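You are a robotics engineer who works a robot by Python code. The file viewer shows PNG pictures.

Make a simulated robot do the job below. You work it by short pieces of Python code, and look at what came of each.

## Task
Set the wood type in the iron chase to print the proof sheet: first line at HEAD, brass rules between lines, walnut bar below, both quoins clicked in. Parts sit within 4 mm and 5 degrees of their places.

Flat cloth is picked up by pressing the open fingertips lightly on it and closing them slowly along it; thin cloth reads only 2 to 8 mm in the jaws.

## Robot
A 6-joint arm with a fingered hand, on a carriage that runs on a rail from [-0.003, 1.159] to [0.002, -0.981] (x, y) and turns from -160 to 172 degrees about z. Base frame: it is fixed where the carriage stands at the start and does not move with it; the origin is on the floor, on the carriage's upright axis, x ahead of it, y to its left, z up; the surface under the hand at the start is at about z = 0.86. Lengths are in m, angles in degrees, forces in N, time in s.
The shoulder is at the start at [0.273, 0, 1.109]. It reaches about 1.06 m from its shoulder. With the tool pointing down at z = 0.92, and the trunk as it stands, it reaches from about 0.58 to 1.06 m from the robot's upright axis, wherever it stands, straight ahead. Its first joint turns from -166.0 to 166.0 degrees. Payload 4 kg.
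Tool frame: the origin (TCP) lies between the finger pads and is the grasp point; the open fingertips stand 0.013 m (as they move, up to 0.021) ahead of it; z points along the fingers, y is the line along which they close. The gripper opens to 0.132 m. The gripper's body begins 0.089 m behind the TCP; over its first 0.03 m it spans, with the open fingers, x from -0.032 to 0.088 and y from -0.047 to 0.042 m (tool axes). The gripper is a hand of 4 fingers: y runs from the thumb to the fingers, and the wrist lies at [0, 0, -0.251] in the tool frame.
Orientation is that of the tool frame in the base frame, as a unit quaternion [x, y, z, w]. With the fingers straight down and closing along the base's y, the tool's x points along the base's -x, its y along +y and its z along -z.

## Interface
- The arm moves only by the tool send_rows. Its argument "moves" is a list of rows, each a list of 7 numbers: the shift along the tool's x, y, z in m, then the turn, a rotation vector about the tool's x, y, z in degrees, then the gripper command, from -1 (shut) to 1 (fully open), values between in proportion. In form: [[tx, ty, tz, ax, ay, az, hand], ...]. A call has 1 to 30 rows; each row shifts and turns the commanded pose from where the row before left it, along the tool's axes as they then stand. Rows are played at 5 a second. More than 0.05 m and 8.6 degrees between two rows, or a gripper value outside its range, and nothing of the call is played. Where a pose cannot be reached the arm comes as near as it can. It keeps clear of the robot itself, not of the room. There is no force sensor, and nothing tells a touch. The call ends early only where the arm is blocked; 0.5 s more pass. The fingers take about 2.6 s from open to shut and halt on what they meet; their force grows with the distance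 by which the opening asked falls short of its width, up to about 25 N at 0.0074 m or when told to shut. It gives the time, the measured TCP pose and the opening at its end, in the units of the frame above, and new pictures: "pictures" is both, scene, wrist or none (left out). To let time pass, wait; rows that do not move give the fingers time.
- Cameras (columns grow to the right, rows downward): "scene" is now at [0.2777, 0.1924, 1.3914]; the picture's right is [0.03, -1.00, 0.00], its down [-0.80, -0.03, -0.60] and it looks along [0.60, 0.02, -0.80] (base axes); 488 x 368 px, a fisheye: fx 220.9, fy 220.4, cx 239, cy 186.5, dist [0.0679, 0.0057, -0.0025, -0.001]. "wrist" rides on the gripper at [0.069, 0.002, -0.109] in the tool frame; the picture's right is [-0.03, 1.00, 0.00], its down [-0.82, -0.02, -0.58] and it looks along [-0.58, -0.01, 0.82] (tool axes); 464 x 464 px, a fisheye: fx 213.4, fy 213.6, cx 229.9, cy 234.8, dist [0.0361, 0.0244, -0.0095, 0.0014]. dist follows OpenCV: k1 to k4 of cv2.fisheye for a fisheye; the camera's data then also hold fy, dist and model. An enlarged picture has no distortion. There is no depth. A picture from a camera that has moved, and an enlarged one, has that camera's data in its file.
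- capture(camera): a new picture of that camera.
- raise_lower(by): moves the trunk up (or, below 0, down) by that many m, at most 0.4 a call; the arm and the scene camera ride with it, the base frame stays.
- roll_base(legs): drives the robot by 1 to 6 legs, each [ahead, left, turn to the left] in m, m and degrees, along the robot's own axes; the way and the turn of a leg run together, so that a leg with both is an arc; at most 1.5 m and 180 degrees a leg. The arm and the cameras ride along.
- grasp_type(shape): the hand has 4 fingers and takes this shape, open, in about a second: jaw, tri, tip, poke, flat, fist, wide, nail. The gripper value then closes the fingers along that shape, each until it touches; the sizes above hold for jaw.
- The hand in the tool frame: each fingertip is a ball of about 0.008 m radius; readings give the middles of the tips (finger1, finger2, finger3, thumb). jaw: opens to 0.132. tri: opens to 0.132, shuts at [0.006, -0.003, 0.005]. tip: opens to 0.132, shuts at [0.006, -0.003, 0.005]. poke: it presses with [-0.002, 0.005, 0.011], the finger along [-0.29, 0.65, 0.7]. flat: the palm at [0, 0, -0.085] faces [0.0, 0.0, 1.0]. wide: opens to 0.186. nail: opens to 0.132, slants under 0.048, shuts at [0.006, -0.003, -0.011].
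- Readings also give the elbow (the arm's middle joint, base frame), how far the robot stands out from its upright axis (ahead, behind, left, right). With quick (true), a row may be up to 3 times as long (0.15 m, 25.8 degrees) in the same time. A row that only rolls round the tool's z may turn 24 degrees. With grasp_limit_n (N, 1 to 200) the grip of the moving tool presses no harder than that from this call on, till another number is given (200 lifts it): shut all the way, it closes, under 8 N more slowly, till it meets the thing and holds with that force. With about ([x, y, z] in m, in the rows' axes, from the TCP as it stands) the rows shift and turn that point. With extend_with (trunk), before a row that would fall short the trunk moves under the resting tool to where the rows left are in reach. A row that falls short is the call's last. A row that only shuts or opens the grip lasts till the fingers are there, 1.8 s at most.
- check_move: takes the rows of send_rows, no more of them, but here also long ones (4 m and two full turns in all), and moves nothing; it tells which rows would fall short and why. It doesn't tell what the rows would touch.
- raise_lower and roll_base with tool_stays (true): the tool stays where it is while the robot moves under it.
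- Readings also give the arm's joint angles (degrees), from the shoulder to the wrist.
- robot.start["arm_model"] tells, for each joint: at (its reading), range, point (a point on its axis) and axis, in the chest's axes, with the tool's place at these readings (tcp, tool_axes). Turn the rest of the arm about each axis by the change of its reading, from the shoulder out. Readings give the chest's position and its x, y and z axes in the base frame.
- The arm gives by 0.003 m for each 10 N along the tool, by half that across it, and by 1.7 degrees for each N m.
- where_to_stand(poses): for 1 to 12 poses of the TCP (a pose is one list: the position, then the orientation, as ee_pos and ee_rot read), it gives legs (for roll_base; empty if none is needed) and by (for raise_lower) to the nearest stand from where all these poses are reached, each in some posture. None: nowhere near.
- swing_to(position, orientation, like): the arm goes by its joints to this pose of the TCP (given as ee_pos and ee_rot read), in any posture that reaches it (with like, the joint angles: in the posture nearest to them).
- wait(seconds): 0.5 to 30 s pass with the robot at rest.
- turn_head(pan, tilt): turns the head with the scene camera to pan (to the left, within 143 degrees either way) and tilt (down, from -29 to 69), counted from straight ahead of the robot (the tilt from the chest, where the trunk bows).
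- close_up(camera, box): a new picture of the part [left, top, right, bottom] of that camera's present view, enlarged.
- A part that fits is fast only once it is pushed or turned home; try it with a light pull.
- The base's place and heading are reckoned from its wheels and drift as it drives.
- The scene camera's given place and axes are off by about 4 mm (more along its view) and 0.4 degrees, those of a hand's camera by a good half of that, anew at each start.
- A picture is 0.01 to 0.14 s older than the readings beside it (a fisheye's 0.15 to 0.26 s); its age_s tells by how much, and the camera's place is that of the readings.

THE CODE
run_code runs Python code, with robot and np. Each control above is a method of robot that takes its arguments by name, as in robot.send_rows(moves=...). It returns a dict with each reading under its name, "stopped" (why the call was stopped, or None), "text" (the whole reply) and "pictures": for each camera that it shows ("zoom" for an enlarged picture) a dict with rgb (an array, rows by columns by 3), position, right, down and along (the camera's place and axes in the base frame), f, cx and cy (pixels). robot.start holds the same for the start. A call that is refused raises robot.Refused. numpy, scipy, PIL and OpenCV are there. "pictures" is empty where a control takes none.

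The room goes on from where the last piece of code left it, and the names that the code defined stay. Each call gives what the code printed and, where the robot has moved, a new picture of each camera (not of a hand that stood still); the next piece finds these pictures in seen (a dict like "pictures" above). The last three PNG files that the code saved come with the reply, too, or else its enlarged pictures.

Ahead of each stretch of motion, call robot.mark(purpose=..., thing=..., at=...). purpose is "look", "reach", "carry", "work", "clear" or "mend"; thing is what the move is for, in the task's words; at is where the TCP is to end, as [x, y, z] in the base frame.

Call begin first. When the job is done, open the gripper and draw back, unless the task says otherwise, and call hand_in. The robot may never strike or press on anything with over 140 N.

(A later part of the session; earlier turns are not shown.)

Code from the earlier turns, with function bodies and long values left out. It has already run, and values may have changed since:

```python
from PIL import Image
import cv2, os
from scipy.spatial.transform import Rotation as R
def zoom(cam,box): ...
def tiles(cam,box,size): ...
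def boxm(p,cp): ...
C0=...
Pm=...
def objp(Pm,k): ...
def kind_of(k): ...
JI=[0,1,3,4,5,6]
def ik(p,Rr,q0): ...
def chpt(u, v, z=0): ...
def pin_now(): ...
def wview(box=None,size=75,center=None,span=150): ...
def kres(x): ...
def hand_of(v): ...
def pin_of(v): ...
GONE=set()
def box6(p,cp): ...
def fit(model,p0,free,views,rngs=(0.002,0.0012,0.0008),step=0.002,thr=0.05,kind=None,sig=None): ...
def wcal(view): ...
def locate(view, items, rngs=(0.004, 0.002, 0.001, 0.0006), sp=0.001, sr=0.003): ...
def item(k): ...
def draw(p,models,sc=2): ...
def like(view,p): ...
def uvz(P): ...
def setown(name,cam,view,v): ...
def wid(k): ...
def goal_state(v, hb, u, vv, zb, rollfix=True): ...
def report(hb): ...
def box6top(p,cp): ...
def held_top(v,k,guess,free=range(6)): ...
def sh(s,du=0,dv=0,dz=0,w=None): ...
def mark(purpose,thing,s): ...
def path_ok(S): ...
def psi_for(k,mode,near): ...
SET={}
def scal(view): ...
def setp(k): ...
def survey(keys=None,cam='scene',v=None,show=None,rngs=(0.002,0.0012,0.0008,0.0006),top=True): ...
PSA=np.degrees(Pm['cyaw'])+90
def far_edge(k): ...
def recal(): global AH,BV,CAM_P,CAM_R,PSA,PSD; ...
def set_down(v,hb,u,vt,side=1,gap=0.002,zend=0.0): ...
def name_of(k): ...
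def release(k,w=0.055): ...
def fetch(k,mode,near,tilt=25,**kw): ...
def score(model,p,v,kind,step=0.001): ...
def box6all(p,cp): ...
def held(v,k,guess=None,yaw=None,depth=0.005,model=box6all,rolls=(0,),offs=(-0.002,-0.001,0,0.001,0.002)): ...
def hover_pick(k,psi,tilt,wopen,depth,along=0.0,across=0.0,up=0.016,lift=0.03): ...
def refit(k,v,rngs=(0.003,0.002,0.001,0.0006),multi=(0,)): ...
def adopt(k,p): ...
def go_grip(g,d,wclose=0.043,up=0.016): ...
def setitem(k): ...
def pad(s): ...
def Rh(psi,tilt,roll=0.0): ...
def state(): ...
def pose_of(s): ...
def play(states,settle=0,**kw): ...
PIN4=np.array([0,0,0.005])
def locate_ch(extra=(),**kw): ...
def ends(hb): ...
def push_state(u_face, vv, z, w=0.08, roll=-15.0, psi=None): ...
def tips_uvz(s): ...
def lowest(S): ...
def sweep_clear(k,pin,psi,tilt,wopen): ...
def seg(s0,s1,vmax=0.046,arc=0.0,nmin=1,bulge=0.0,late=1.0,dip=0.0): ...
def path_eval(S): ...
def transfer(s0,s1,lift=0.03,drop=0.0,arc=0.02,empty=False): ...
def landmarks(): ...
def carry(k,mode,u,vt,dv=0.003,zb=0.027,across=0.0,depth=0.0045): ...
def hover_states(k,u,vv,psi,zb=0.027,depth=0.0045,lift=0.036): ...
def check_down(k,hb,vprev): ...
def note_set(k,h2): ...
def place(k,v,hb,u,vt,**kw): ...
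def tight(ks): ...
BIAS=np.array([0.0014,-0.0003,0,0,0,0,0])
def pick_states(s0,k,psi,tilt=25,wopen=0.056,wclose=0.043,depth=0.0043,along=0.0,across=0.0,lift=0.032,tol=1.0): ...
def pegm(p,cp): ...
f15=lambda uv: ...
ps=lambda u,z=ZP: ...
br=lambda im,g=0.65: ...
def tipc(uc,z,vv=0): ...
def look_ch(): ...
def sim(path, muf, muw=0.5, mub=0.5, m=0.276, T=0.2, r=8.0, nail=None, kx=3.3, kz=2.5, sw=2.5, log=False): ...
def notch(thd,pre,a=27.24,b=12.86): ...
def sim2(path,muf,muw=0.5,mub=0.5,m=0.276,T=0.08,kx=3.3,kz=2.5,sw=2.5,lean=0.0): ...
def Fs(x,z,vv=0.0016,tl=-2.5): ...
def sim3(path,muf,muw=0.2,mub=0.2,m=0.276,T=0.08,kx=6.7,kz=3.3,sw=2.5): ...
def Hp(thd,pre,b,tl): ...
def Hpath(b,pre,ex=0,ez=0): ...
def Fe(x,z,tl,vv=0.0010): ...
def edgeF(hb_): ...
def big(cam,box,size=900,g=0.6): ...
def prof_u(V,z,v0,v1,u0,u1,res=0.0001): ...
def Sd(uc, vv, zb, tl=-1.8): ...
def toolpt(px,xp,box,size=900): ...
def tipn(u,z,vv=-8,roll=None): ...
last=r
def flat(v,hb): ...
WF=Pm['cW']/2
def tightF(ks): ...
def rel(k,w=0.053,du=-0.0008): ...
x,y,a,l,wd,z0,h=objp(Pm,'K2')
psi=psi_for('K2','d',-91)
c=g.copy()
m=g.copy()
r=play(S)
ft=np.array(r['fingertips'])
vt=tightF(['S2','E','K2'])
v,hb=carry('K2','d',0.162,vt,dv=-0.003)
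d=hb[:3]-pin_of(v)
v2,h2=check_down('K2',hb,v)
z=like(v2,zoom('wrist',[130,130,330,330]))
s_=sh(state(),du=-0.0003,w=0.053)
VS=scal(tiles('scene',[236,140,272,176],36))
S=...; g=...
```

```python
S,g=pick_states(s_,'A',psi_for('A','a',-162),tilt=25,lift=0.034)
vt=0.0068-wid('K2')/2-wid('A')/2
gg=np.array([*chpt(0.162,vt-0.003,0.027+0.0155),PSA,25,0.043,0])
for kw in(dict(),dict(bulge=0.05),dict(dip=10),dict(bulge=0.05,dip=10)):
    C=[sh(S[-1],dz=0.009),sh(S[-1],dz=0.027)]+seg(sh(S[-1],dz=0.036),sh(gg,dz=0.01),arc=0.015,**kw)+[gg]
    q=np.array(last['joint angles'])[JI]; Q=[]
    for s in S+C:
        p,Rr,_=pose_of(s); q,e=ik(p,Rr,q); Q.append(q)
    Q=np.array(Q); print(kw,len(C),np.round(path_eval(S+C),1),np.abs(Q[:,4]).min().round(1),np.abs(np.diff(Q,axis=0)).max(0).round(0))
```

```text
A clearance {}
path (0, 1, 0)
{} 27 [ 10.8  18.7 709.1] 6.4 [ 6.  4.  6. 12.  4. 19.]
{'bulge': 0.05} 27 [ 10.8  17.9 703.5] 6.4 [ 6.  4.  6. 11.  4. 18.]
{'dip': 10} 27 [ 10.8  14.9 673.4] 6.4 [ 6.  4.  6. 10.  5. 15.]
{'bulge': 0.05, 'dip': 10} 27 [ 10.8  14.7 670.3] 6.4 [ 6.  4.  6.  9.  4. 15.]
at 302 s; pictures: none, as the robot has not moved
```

```python
rel('K2',du=-0.0003); mark('reach','wood type A',g); r=play(S); ft=np.array(r['fingertips']); act=(ft[1,1]-ft[2,1]-0.016)*1000; print('active pair',round(act,1),'idle',round((ft[0,1]-ft[3,1]-0.016)*1000,1))
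assert act>43.5
v,hb=carry('A','a',0.162,vt,dv=-0.003)
VS=scal(tiles('scene',[95,130,195,215],42)); survey(['S2','E','K2'],v=VS,show='a.png')
```

```text
t 303.3 rows 2 pos [0.681, 0.5424, 0.895] err mm [-2.8  1.4  1.2] rot [-0.23  0.2  -0.05] w 0.0499 stopped None
t 308.4 rows 19 pos [0.7373, 0.173, 0.8929] err mm [-1.3  1.2 -1.8] rot [-0.18  0.08  0.16] w 0.0434 stopped None
active pair 46.1 idle 43.3
path (0, 1, 0)
joint margins [111.  71.  11. 125.  28.  61.] max step 18.7 min |j6| None end [-53.  47.  69.  12.  86. -64.]
t 314.6 rows 33 pos [0.6179, 0.5123, 0.9191] err mm [-1.1 -1.  -0.8] rot [-0.09  0.01  0.23] w 0.0432 stopped None
t 315.3 rows 33 pos [0.618, 0.5123, 0.9192] err mm [-1.  -1.  -0.7] rot [-0.09  0.01  0.23] w 0.0438 stopped None
locate [ 0.65  0.02 -0.74] mm [-0.03 -0.04  0.01] deg  med 0.13 n 584
held A top-pin (along, across, up) mm [0.31 0.88 5.76] yaw-hand -0.24 roll,pitch [-0.74  0.15] med 0.035 score 178 [29 22 27 22  0  0 29  0  0  0 10 10]
bottom u,v,z [162.24 -31.61  27.55] sides -50.84 -12.38 yaw 0.0 roll -0.74
pin-cmd [ 0.5  -0.38 -0.71]
S2  u 163.9 (140.0..187.8) v 68.29 (53.63..82.95) yaw -0.11 med 0.04 [ 3 16 16  0]
E   u 162.3 (138.4..186.2) v 39.75 (24.31..55.19) yaw -0.78 med 0.06 [20 17 13  0]
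K2  u 162.4 (138.5..186.3) v 7.89 (-8.53..24.31) yaw -0.96 med 0.10 [12 14 12  0]
at 315 s; pictures: scene, wrist, b.png, a.png
```

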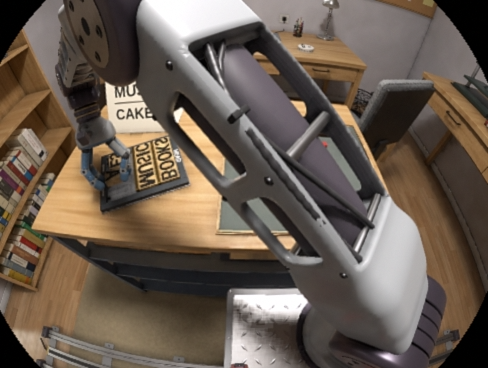

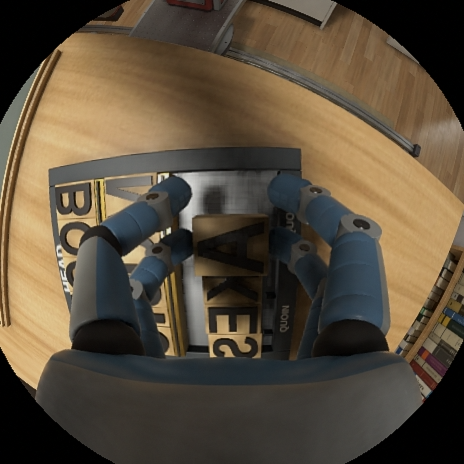

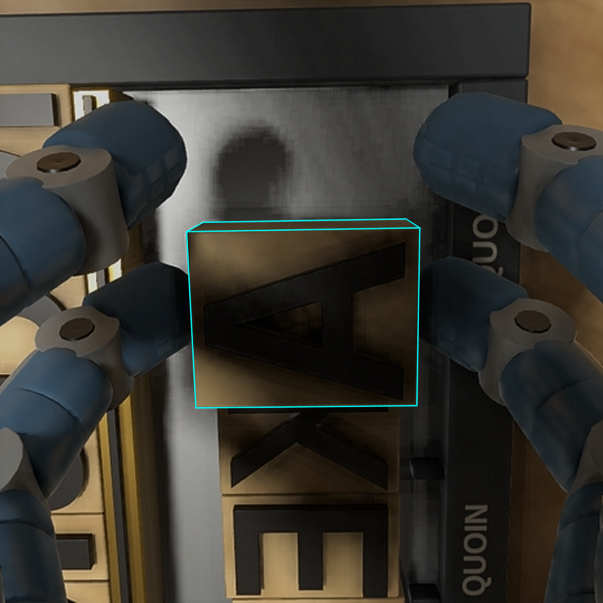

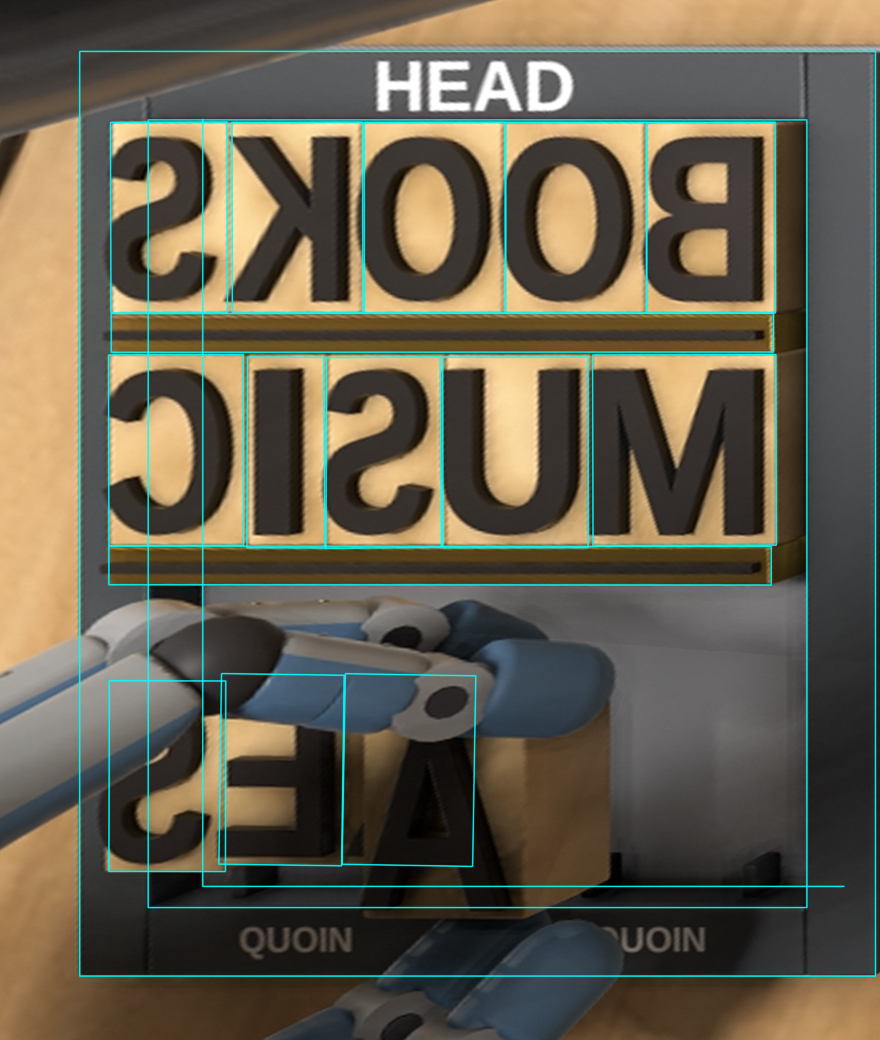

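```python
S=set_down(v,hb,0.1608,-0.0284,side=-1,gap=0.0025,zend=0.0015); S[-1][2]+=0.0008
mark('carry','wood type A',S[-1]); play(S,settle=3); v2,h2=check_down('A',hb,v); note_set('A',h2); print(last['fingertips'])
z=like(v2,zoom('wrist',[130,130,330,330])); Image.fromarray(br(draw(z,[(box6top,h2)],1.8))).save('a.png')
```

```text
t 317.2 rows 9 pos [0.6202, 0.5124, 0.8953] err mm [-2.3 -0.9  0.7] rot [-0.26 -0.14  0.4 ] w 0.0432 stopped None
locate [0.31 0.06 0.61] mm [0.08 0.   0.08] deg  med 0.138 n 583
carried: bottom u,v,z [161.44 -29.22   3.74] sides -48.45 -9.98 yaw 0.01 roll -0.64
held A top-pin (along, across, up) mm [-0.11  0.9   5.89] yaw-hand -0.16 roll,pitch [-1.63  0.2 ] med 0.031 score 131 [29 22 28 22]
seen:    bottom u,v,z [161.89 -29.53   3.88] sides -48.76 -10.3 yaw 0.08 roll -1.63
pin-cmd [ 1.15 -1.22  0.73]
[[0.0175, 0.0298, 0.0053], [-0.0191, 0.0299, 0.0057], [-0.0182, -0.0286, 0.0049], [0.0193, -0.0295, 0.0056]]
at 317 s; pictures: scene, wrist, a.png
```

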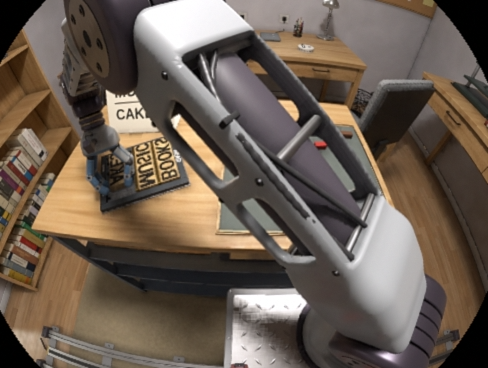

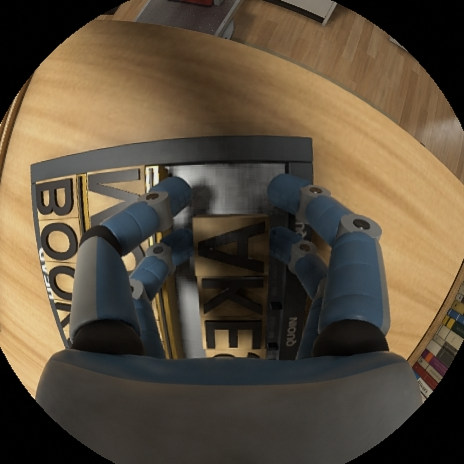

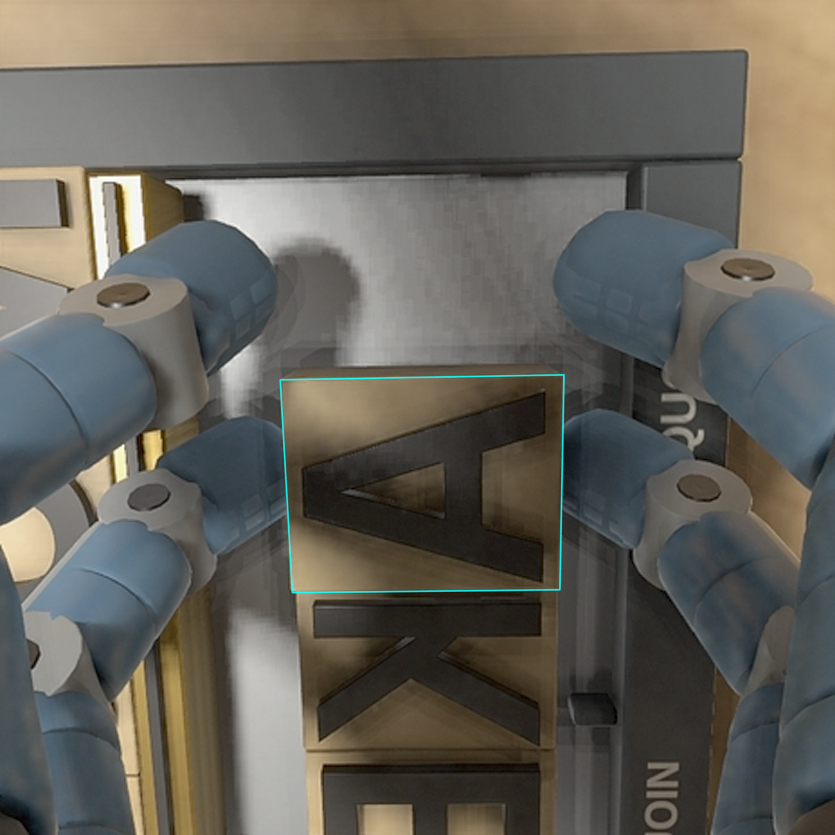

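```python
s1=sh(state(),dv=0.001,dz=-0.0006); s_=sh(s1,du=0.0002,dv=-0.0004,w=0.053)
S,g=pick_states(s_,'C1',psi_for('C1','a',73),tilt=25,lift=0.034); assert path_ok(S)
# stop above the C to check its place
S=S[:-6]+[sh(g,dz=0.022),sh(g,dz=0.018)]
mark('carry','wood type A',s1); play([s1,s1]); mark('clear','wood type A',sh(s_,dz=0.03)); play([s_,s_])
mark('reach','wood type C',g); play(S,settle=3)
V=wview([10,20,464,360],size=80); v=locate(V,[item('C1'),item('Q1'),item('Q2')],rngs=(0.003,0.002,0.001,0.0006),sp=0.001)
d=pin_of(v)-pin_now(); print('pin-cmd',(d*1000).round(2),last['fingertips'])
z=like(v,zoom('wrist',[100,100,360,360])); Image.fromarray(br(draw(z,[(boxm,objp(Pm,k)) for k in('C1','Q1','Q2')],1.8))).save('b.png')
VS=scal(tiles('scene',[95,130,195,215],42)); survey(['S2','E','K2','A'],v=VS,show='a.png')
```

```text
C1 clearance {}
path (0, 1, 0)
joint margins [111.  69.  26. 137.  28.  39.] max step 6.4 min |j6| None end [ -13.   22.  121.  -27.   54. -130.]
t 317.9 rows 2 pos [0.6205, 0.5128, 0.895] err mm [-2.9 -0.9  1. ] rot [-0.33 -0.04  0.18] w 0.0436 stopped None
t 319.2 rows 2 pos [0.6198, 0.5142, 0.8942] err mm [-3.2  0.4  0.2] rot [-0.2  -0.01  0.26] w 0.0511 stopped None
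t 323.6 rows 21 pos [0.7146, 0.003, 0.9114] err mm [-0.2 -0.6 -1.3] rot [-0.16  0.18  0.  ] w 0.0547 stopped None
locate [0.39 0.24 0.11] mm [-0.07 -0.06  0.06] deg  med 0.049 n 118
pin-cmd [-0.24  0.86 -0.92] [[0.0176, 0.0362, 0.0049], [-0.0176, 0.0349, 0.0063], [-0.0173, -0.0345, 0.0052], [0.0188, -0.0351, 0.0054]]
S2  u 164.0 (140.0..187.9) v 68.27 (53.61..82.93) yaw 0.02 med 0.04 [16 16 21 16]
E   u 162.3 (138.4..186.2) v 41.54 (26.10..56.98) yaw 0.10 med 0.03 [ 5 16 28 16]
K2  u 162.3 (138.3..186.2) v 9.66 (-6.76..26.08) yaw -0.00 med 0.07 [28 19 28 19]
A   u 162.1 (138.1..186.0) v -29.27 (-48.50..-10.03) yaw 0.22 med 0.04 [28 22 29 22]
at 324 s; pictures: scene, wrist, b.png, a.png
```

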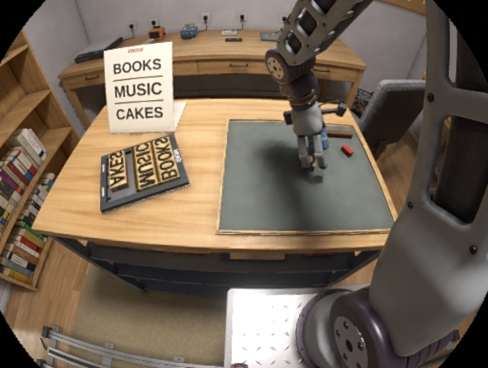

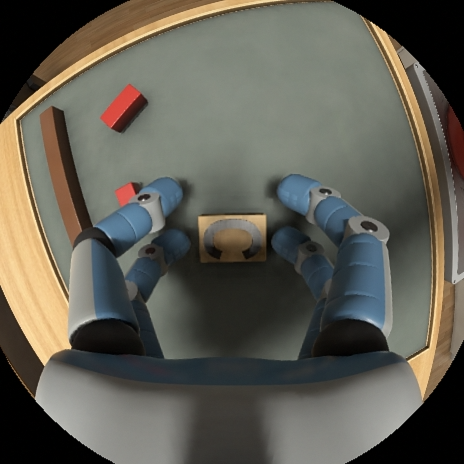

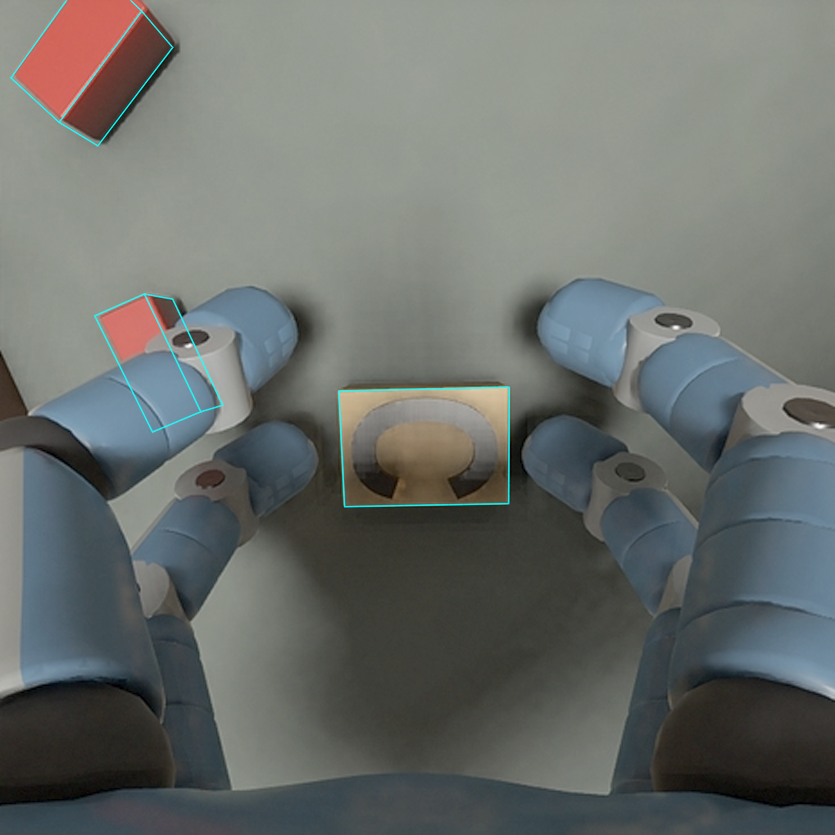

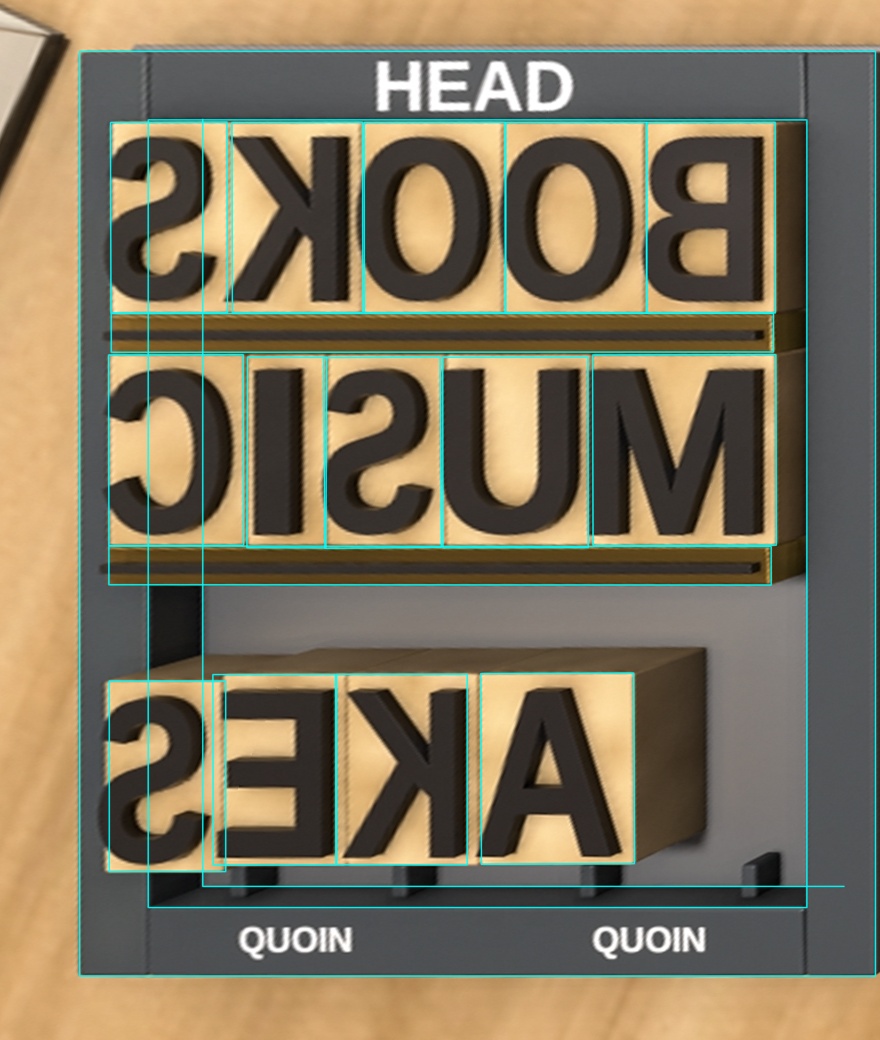

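```python
SET.update(S2=(0.164,0.0692,0),E=(0.1623,0.0388,0),K2=(0.1623,0.0066,0)); survey(['S2','E','K2','A'],v=VS,rngs=(0.0009,0.0006))
d2=d.copy(); d2[2]=0.0002
go_grip(g-BIAS,d2,up=0.018)
vt=(-WF+SET['A'][1]-wid('A')/2)/2; print('slot centre',vt)
v,hb=carry('C1','a',0.1615,vt,dv=0.0)
```

```text
S2  u 164.0 (140.0..187.9) v 69.61 (54.95..84.27) yaw -0.25 med 0.06 [15 16 25 16]
E   u 162.3 (138.4..186.2) v 38.20 (22.76..53.64) yaw 0.21 med 0.04 [20 17 27 17]
K2  u 162.3 (138.3..186.2) v 6.26 (-10.16..22.68) yaw -0.02 med 0.07 [27 19 28 19]
A   u 162.1 (138.1..186.0) v -29.27 (-48.50..-10.03) yaw 0.22 med 0.04 [28 22 29 22]
t 325.7 rows 6 pos [0.7139, 0.003, 0.8932] err mm [ 0.3 -0.  -1.3] rot [-0.16  0.18  0.  ] w 0.0427 stopped None
active pair 46.2 idle 41.5
slot centre -0.06627428987564717
path (0, 1, 0)
joint margins [109.  75.  26. 137.  32.  40.] max step 6.3 min |j6| None end [-55.  43.  77.  13.  82. -63.]
t 330.3 rows 22 pos [0.5859, 0.498, 0.9168] err mm [-1.8 -0.9 -3.1] rot [-0.2  -0.01  0.26] w 0.0424 stopped None
locate [0.35 0.27 0.18] mm [ 0.02 -0.02 -0.1 ] deg  med 0.109 n 342
held C1 top-pin (along, across, up) mm [0.79 0.17 5.26] yaw-hand -0.06 roll,pitch [-0.41 -0.08] med 0.042 score 174 [29 19 29 19  0  0 29  0  0  0 10 10]
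bottom u,v,z [162.07 -66.85  27.13] sides -83.79 -49.91 yaw 0.18 roll -0.41
pin-cmd [ 1.39 -0.61 -0.63]
at 330 s; pictures: scene, wrist, b.png
```

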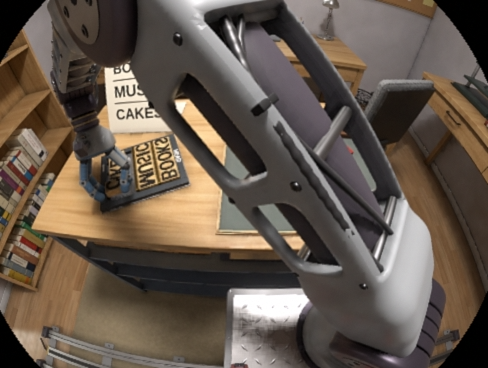

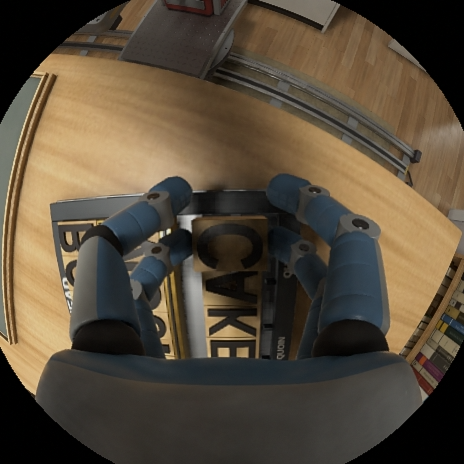

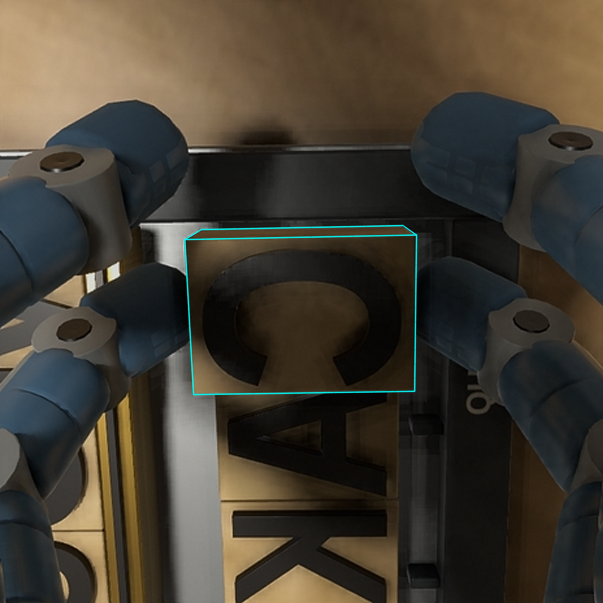

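```python
S=[goal_state(v,hb,0.1612,vv,zb,False) for vv,zb in((-0.0672,0.0235),(-0.0672,0.019),(-0.0666,0.0155),(-0.0656,0.0135))]
mark('carry','wood type C',sh(S[-1],dz=-0.011)); play(S,settle=3); v2,h2=check_down('C1',hb,v)
z=like(v2,zoom('wrist',[140,150,320,330])); Image.fromarray(br(draw(z,[(box6top,h2),item('CH')[:2]],1.8))).save('a.png')
```

```text
t 331.8 rows 7 pos [0.587, 0.4972, 0.9043] err mm [-2.2 -1.5 -2. ] rot [-0.2  -0.01  0.44] w 0.0424 stopped None
locate [-0.15  0.24  0.45] mm [-0.01 -0.01 -0.06] deg  med 0.11 n 360
carried: bottom u,v,z [160.48 -66.59  13.04] sides -83.53 -49.65 yaw 0.18 roll -0.5
held C1 top-pin (along, across, up) mm [0.45 0.17 5.57] yaw-hand -0.27 roll,pitch [-0.98 -0.09] med 0.034 score 117 [28 19 29 19]
seen:    bottom u,v,z [160.82 -66.76  13.36] sides -83.7 -49.83 yaw -0.03 roll -0.98
pin-cmd [ 0.68 -1.57 -1.09]
at 332 s; pictures: scene, wrist, a.png
```

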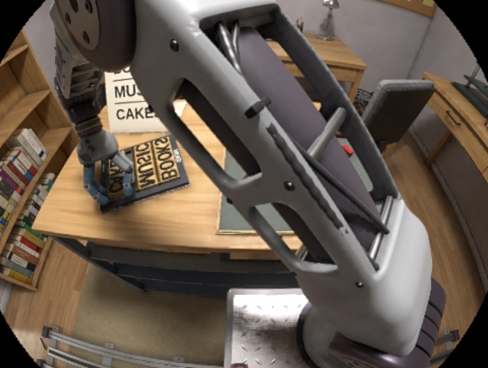

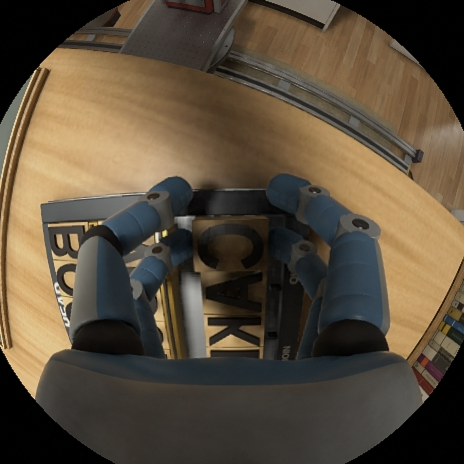

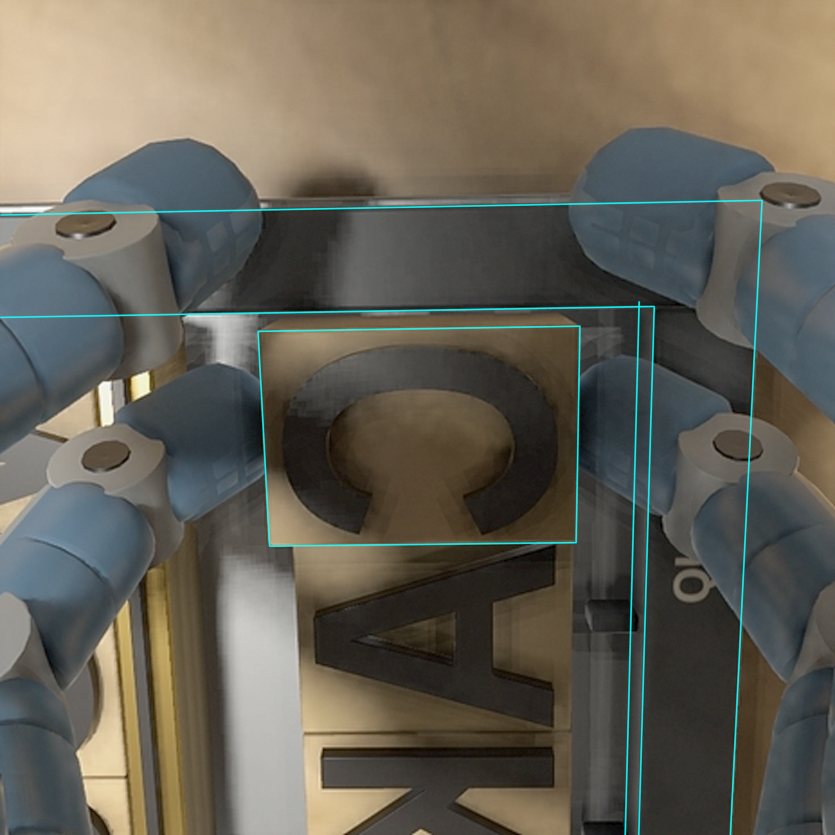

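```python
S=[goal_state(v2,h2,0.1612,vv,zb,False) for vv,zb in((-0.0658,0.0128),(-0.0657,0.0105),(-0.0658,0.007),(-0.066,0.004),(-0.066,0.003))]
mark('carry','wood type C',S[-1]); play(S,settle=3); v3,h3=check_down('C1',h2,v2); note_set('C1',h3)
z=like(v3,zoom('wrist',[140,150,320,330])); Image.fromarray(br(draw(z,[(box6top,h3),item('CH')[:2]],1.8))).save('a.png')
print({k:np.round(objp(Pm,k),4) for k in C0 if k not in GONE}, kind_of('BAR') if 'BAR' in C0 else list(C0))
```

```text
t 333.5 rows 8 pos [0.5889, 0.4988, 0.8956] err mm [-0.8 -0.5 -0.3] rot [ 0.06 -0.18  0.38] w 0.0425 stopped None
locate [0.88 0.62 0.26] mm [-0.02 -0.01 -0.02] deg  med 0.118 n 387
carried: bottom u,v,z [161.24 -65.22   4.96] sides -82.16 -48.28 yaw -0.0 roll -0.8
held C1 top-pin (along, across, up) mm [ 0.99 -0.    5.96] yaw-hand -0.35 roll,pitch [-0.7   0.56] med 0.026 score 118 [28 19 29 19]
seen:    bottom u,v,z [160.87 -65.34   5.35] sides -82.28 -48.4 yaw -0.09 roll -0.7
pin-cmd [ 0.66 -0.83  0.88]
{'BAR': array([ 0.8449, -0.0684,  1.5723,  0.1655,  0.0176,  0.8671,  0.0173]), 'Q1': array([ 0.785 , -0.0296,  1.6391,  0.0357,  0.0157,  0.8671,  0.0168]), 'Q2': array([ 0.7705, -0.1111,  0.4985,  0.0357,  0.0157,  0.8671,  0.0168])} wood
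at 334 s; pictures: scene, wrist, a.png
```

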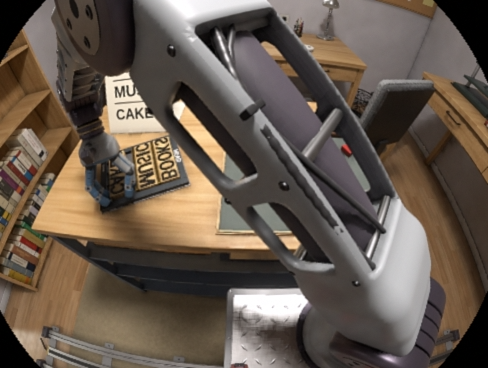

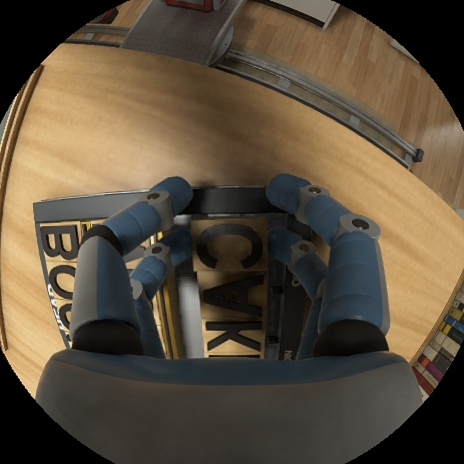

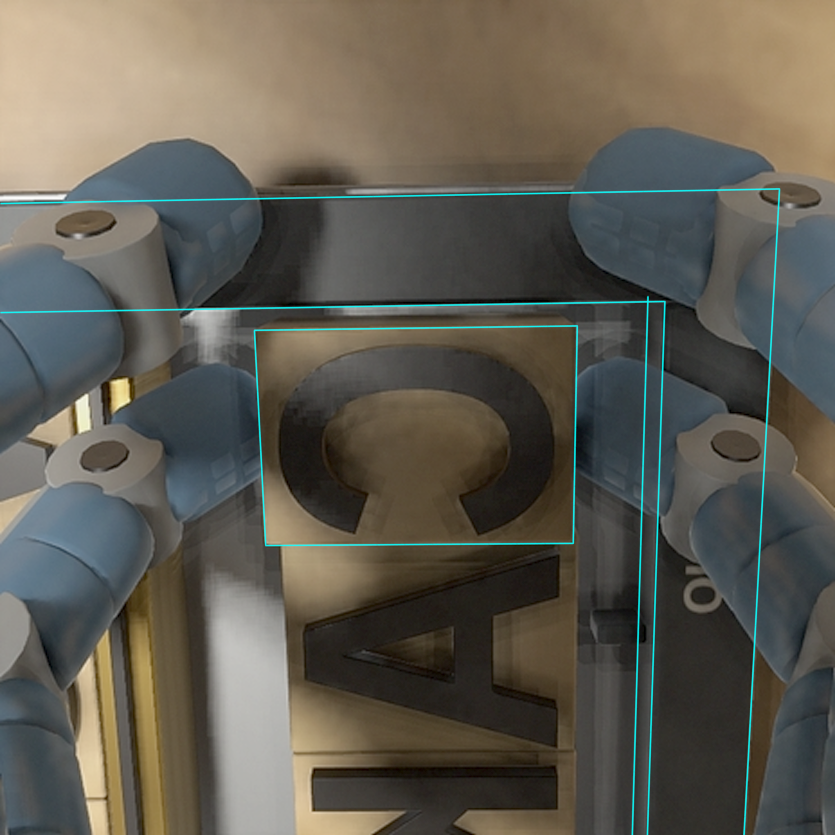

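```python
s_=sh(state(),du=-0.0005,dv=-0.0005,dz=-0.0004,w=0.053); mark('clear','wood type C',sh(s_,dz=0.03)); play([s_,s_])
GONE.add('C1'); PIN=PIN4.copy(); s0=state()
x,y,a,l,wd,z0,h=objp(Pm,'BAR'); gb=np.array([x,y-0.0113,z0+h-0.002,np.degrees(a),0,0.027,10.0]); up=0.018
pre=[sh(s0,dz=0.008),sh(s0,dz=0.024)]
S=pre+seg(sh(s0,dz=0.036),sh(gb,dz=up+0.012),arc=0.015)+[sh(gb,dz=up+0.004),sh(gb,dz=up)]
print(len(S),[round((lowest([s])-Pm['czb'])*1000) for s in S]); assert path_ok(S)
mark('reach','walnut bar',gb); play(S,settle=4)
V=wview([10,20,464,360],size=80); v=locate(V,[item('BAR'),item('Q1'),item('Q2')],rngs=(0.003,0.002,0.001,0.0006),sp=0.001)
d=pin_of(v)-pin_now(); print('pin-cmd',(d*1000).round(2),last['fingertips'])
def tips_in(v,k):
    x,y,a,l,wd,z0,h=objp(Pm,k); Tt=hand_of(v); return np.array([R.from_euler('z',-a).apply(Tt[0]+Tt[1].apply(t)-[x,y,z0+h])*1000 for t in last['fingertips']]).round(1)
print(tips_in(v,'BAR'))
z=like(v,zoom('wrist',[90,70,370,350])); Image.fromarray(br(draw(z,[(boxm,objp(Pm,k)) for k in('BAR','Q1','Q2')],1.8))).save('b.png')
VS=scal(tiles('scene',[95,130,195,215],42)); SET['C1']=(0.161,-0.066,0); survey(['S2','E','K2','A','C1'],v=VS,show='a.png',rngs=(0.001,0.0006))
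```

```text
t 334.8 rows 2 pos [0.5889, 0.4985, 0.8954] err mm [-0.6 -0.2 -0.1] rot [-0.02 -0.32  0.41] w 0.051 stopped None
20 [26, 42, 58, 60, 62, 63, 64, 64, 64, 63, 62, 61, 59, 57, 55, 52, 48, 43, 35, 31]
joint margins [109.  74.  30. 150.  33. -19.] max step 14.1 min |j6| None end [   9.   24.  111.    3.   35. -191.]
Traceback (most recent call last):
  File "code124", line 6, in <module>
    print(len(S),[round((lowest([s])-Pm['czb'])*1000) for s in S]); assert path_ok(S)
                                                                           ~~~~~~~^^^
AssertionError
at 335 s; pictures: scene, wrist
```

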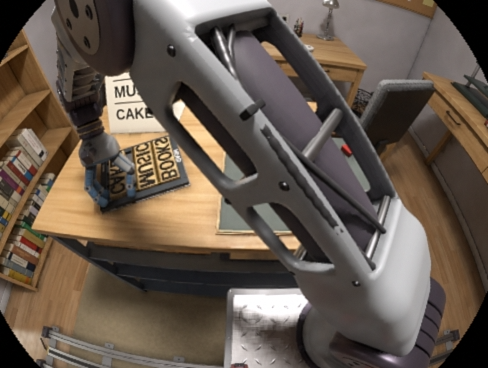

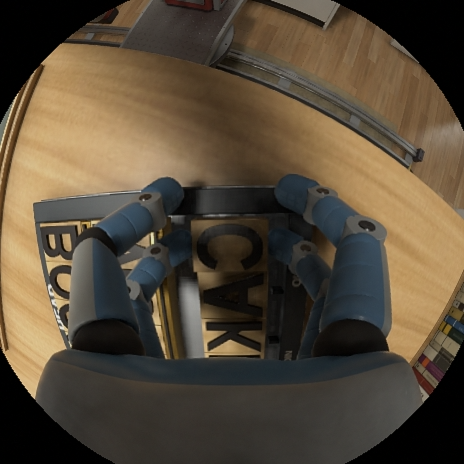

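```python
gb=np.array([x,y-0.0113,z0+h-0.002,np.degrees(a)-180,0,0.027,-10.0])
S=pre+seg(sh(s0,dz=0.036),sh(gb,dz=up+0.012),arc=0.015)+[sh(gb,dz=up+0.004),sh(gb,dz=up)]
print(len(S),[round((lowest([s])-Pm['czb'])*1000) for s in S]); assert path_ok(S)
mark('reach','walnut bar',gb); play(S,settle=4)
V=wview([10,20,464,360],size=80); v=locate(V,[item('BAR'),item('Q1'),item('Q2')],rngs=(0.003,0.002,0.001,0.0006),sp=0.001)
d=pin_of(v)-pin_now(); print('pin-cmd',(d*1000).round(2),last['fingertips'])
def tips_in(v,k):
    x,y,a,l,wd,z0,h=objp(Pm,k); Tt=hand_of(v); return np.array([R.from_euler('z',-a).apply(Tt[0]+Tt[1].apply(t)-[x,y,z0+h])*1000 for t in last['fingertips']]).round(1)
print(tips_in(v,'BAR'))
z=like(v,zoom('wrist',[90,70,370,350])); Image.fromarray(br(draw(z,[(boxm,objp(Pm,k)) for k in('BAR','Q1','Q2')],1.8))).save('b.png')
VS=scal(tiles('scene',[95,130,195,215],42)); SET['C1']=(0.161,-0.066,0); survey(['S2','E','K2','A','C1'],v=VS,show='a.png',rngs=(0.001,0.0006))
```

```text
20 [26, 42, 58, 60, 62, 63, 64, 64, 64, 63, 62, 61, 59, 57, 55, 52, 48, 43, 35, 31]
joint margins [109.  74.  30. 147.  33. 108.] max step 7.1 min |j6| None end [  9.  24. 111.   3.  35. -11.]
t 339.8 rows 24 pos [0.8439, -0.0789, 0.9054] err mm [-0.1  0.8  0.1] rot [0.07 0.34 0.  ] w 0.0264 stopped None
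locate [ 0.09 -0.29 -1.4 ] mm [-0.    0.02 -0.01] deg  med 0.057 n 180
pin-cmd [-0.13  0.61 -1.18] [[0.0175, 0.0208, 0.0049], [-0.0182, 0.0211, 0.0053], [-0.0176, -0.021, 0.0043], [0.0187, -0.0223, 0.0056]]
[[  6.9 -20.3  18.4]
 [-28.8 -20.8  18.1]
 [-28.4  20.9  11.9]
 [  7.9  22.1  10.5]]
S2  u 163.9 (140.0..187.9) v 69.59 (54.93..84.25) yaw -0.18 med 0.05 [15 16 27 16]
E   u 162.2 (138.3..186.2) v 38.20 (22.76..53.64) yaw 0.29 med 0.04 [21 17 28 17]
K2  u 162.1 (138.2..186.0) v 6.36 (-10.06..22.78) yaw 0.13 med 0.06 [28 19 27 19]
A   u 161.8 (137.9..185.7) v -29.15 (-48.38..-9.92) yaw -0.04 med 0.04 [27 22 29 22]
C1  u 160.2 (136.3..184.2) v -65.83 (-82.77..-48.89) yaw 0.76 med 0.02 [25 19 29 19]
at 340 s; pictures: scene, wrist, b.png, a.png
```

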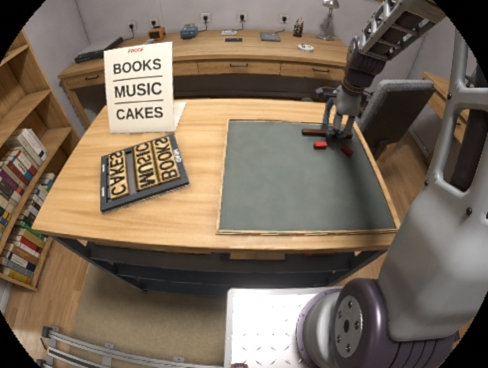

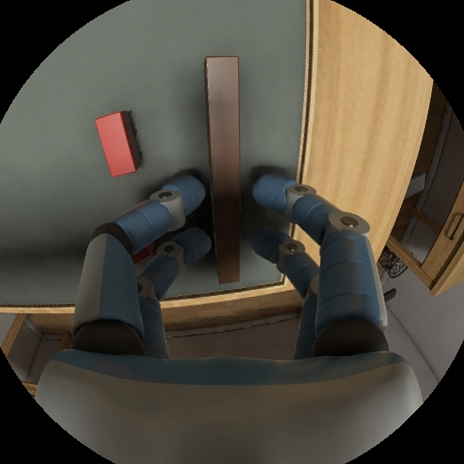

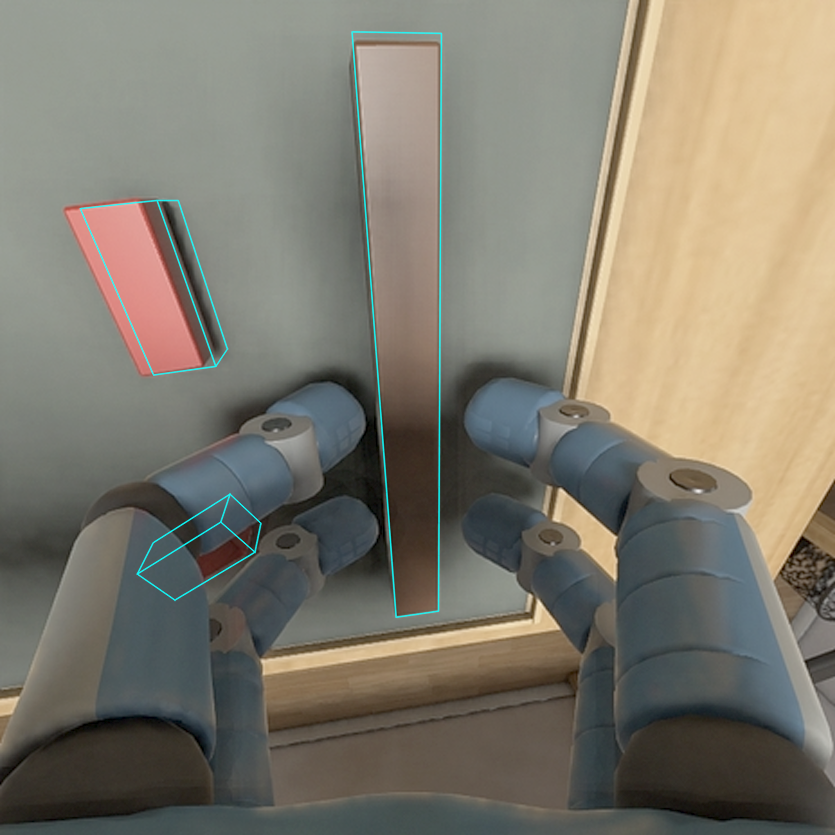

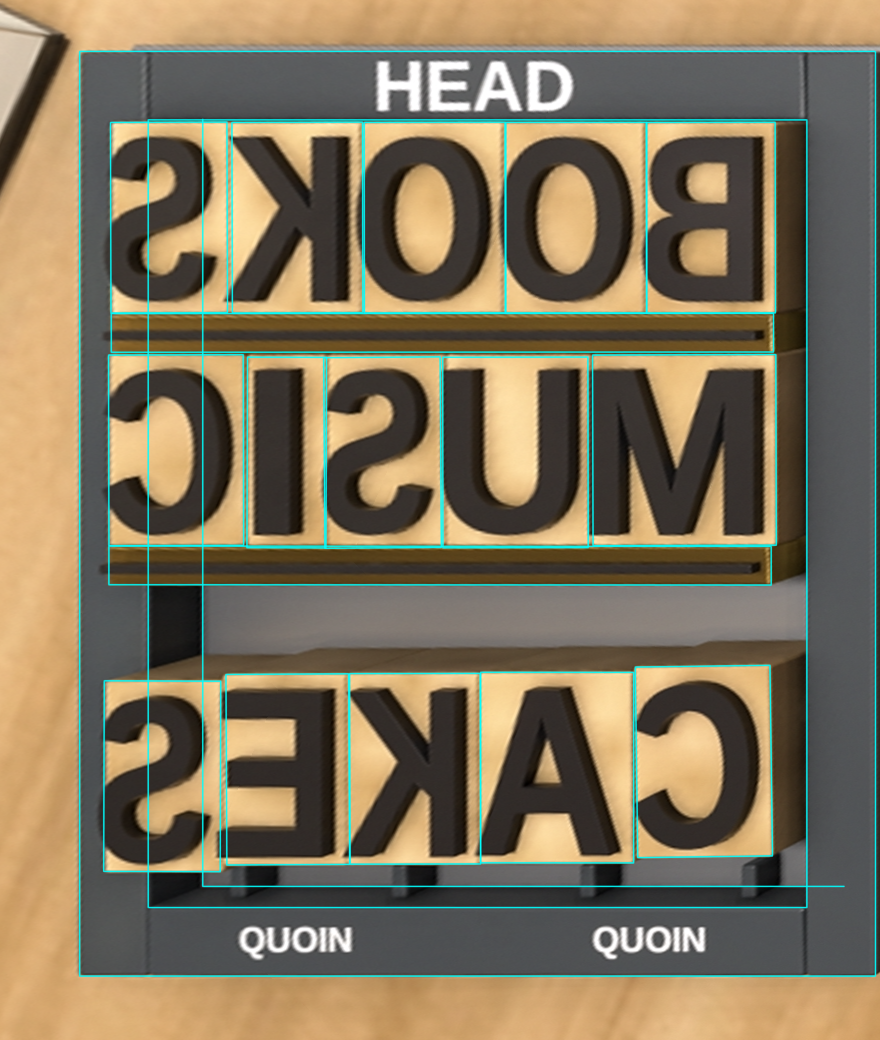

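```python
VT=scal(tiles('scene',[295,118,362,166],26))
for k in('BAR','Q1','Q2'): p=refit(k,VT,multi=(-0.003,0,0.003)); print(np.round(p,4))
z=like(VT,zoom('scene',[296,105,362,171])); Image.fromarray(br(draw(z,[(boxm,objp(Pm,k)) for k in('BAR','Q1','Q2')],2))).save('a.png')
z=wcal([zoom('wrist',[90,70,370,350])])[0]; Image.fromarray(br(draw(z,[(boxm,objp(Pm,k)) for k in('BAR','Q1','Q2')],1.8))).save('b.png')
```

```text
BAR moved [-0.01  0.08] 0.06 med 0.06 n 186 score 259
[ 0.8449 -0.0683  1.5732  0.1655  0.0176  0.8671  0.0173]
Q1 moved [-0.02 -0.02] 0.27 med 0.07 n 66 score 87
[ 0.785  -0.0296  1.6438  0.0357  0.0157  0.8671  0.0168]
Q2 moved [ 0.26 -0.12] 0.97 med 0.15 n 71 score 49
[ 0.7708 -0.1112  0.5155  0.0357  0.0157  0.8671  0.0168]
at 340 s; pictures: a.png, b.png
```

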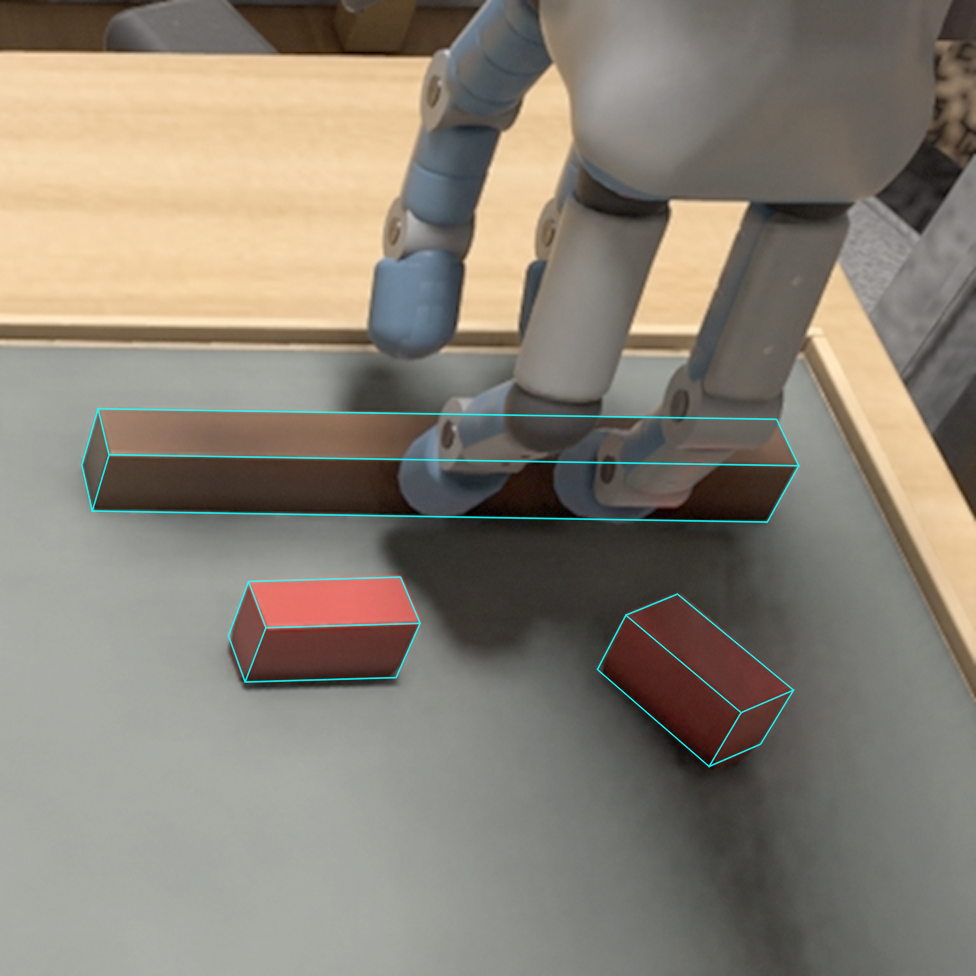

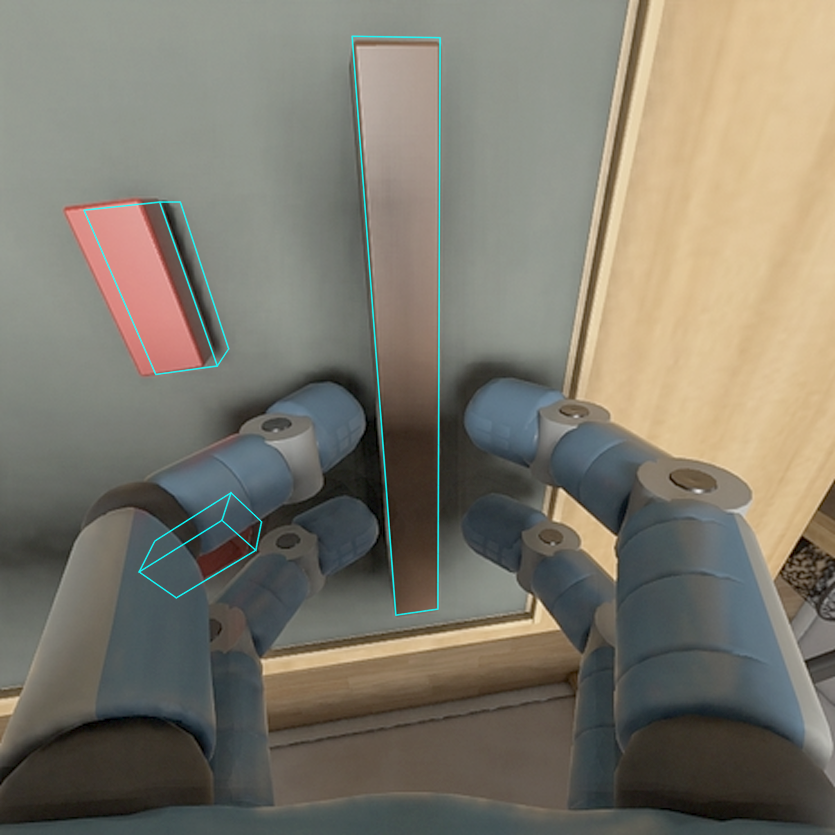

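```python
vb=locate(V,[item('BAR')],rngs=(0.003,0.002,0.001,0.0006),sp=0.001)
x1,y1,a1_,l1,w1,z1,h1=objp(Pm,'Q1'); best=None
for dz in(0,0.001,0.002,0.003):
    g0=[x1-dz*1.17,y1+dz*0.5,z1+h1+dz,a1_,0,0,l1,w1,h1]
    p,m,n,O=fit(box6,g0,range(9),[vb,VT],rngs=(0.0015,0.001,0.0006),step=0.0015,kind=kind_of('Q1'),sig=[.005]*3+[.1,.1,.1,.002,.002,.003])
    print(dz,np.round(p[:2],4),round((p[2]-z1)*1000,2),np.degrees(p[3:6]).round(1),(p[6:]*1000).round(1),round(m,3),n)
    if best is None or n>best[0]: best=(n,p)
pq=best[1]
za=like(VT,zoom('scene',[308,138,328,156])); zb_=like(vb,zoom('wrist',[85,105,150,185]))
A_=br(draw(za,[(box6,pq)],1)); B_=br(draw(zb_,[(box6,pq)],1))
Image.fromarray(np.hstack([cv2.resize(br(za['rgb']),(700,700)),cv2.resize(br(zb_['rgb']),(700,700))])).save('a.png')
Image.fromarray(np.hstack([cv2.resize(A_,(700,700)),cv2.resize(B_,(700,700))])).save('b.png')
```

```text
locate [ 0.08  0.66 -1.39] mm [0.08 0.02 0.  ] deg  med 0.056 n 166
0 [ 0.7826 -0.0285] 18.93 [93.7 -1.5  0.8] [35.3 15.4 15.2] 0.058 161
0.001 [ 0.7828 -0.0287] 18.74 [94.5 -1.3  0.1] [35.6 15.5 15.1] 0.033 161
0.002 [ 0.7827 -0.0286] 18.86 [94.6 -0.7  0.1] [35.4 15.7 17. ] 0.037 155
0.003 [ 0.7824 -0.0284] 19.09 [94.7 -2.1 -0.1] [35.7 15.3 15.4] 0.044 169
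at 340 s; pictures: a.png, b.png
```

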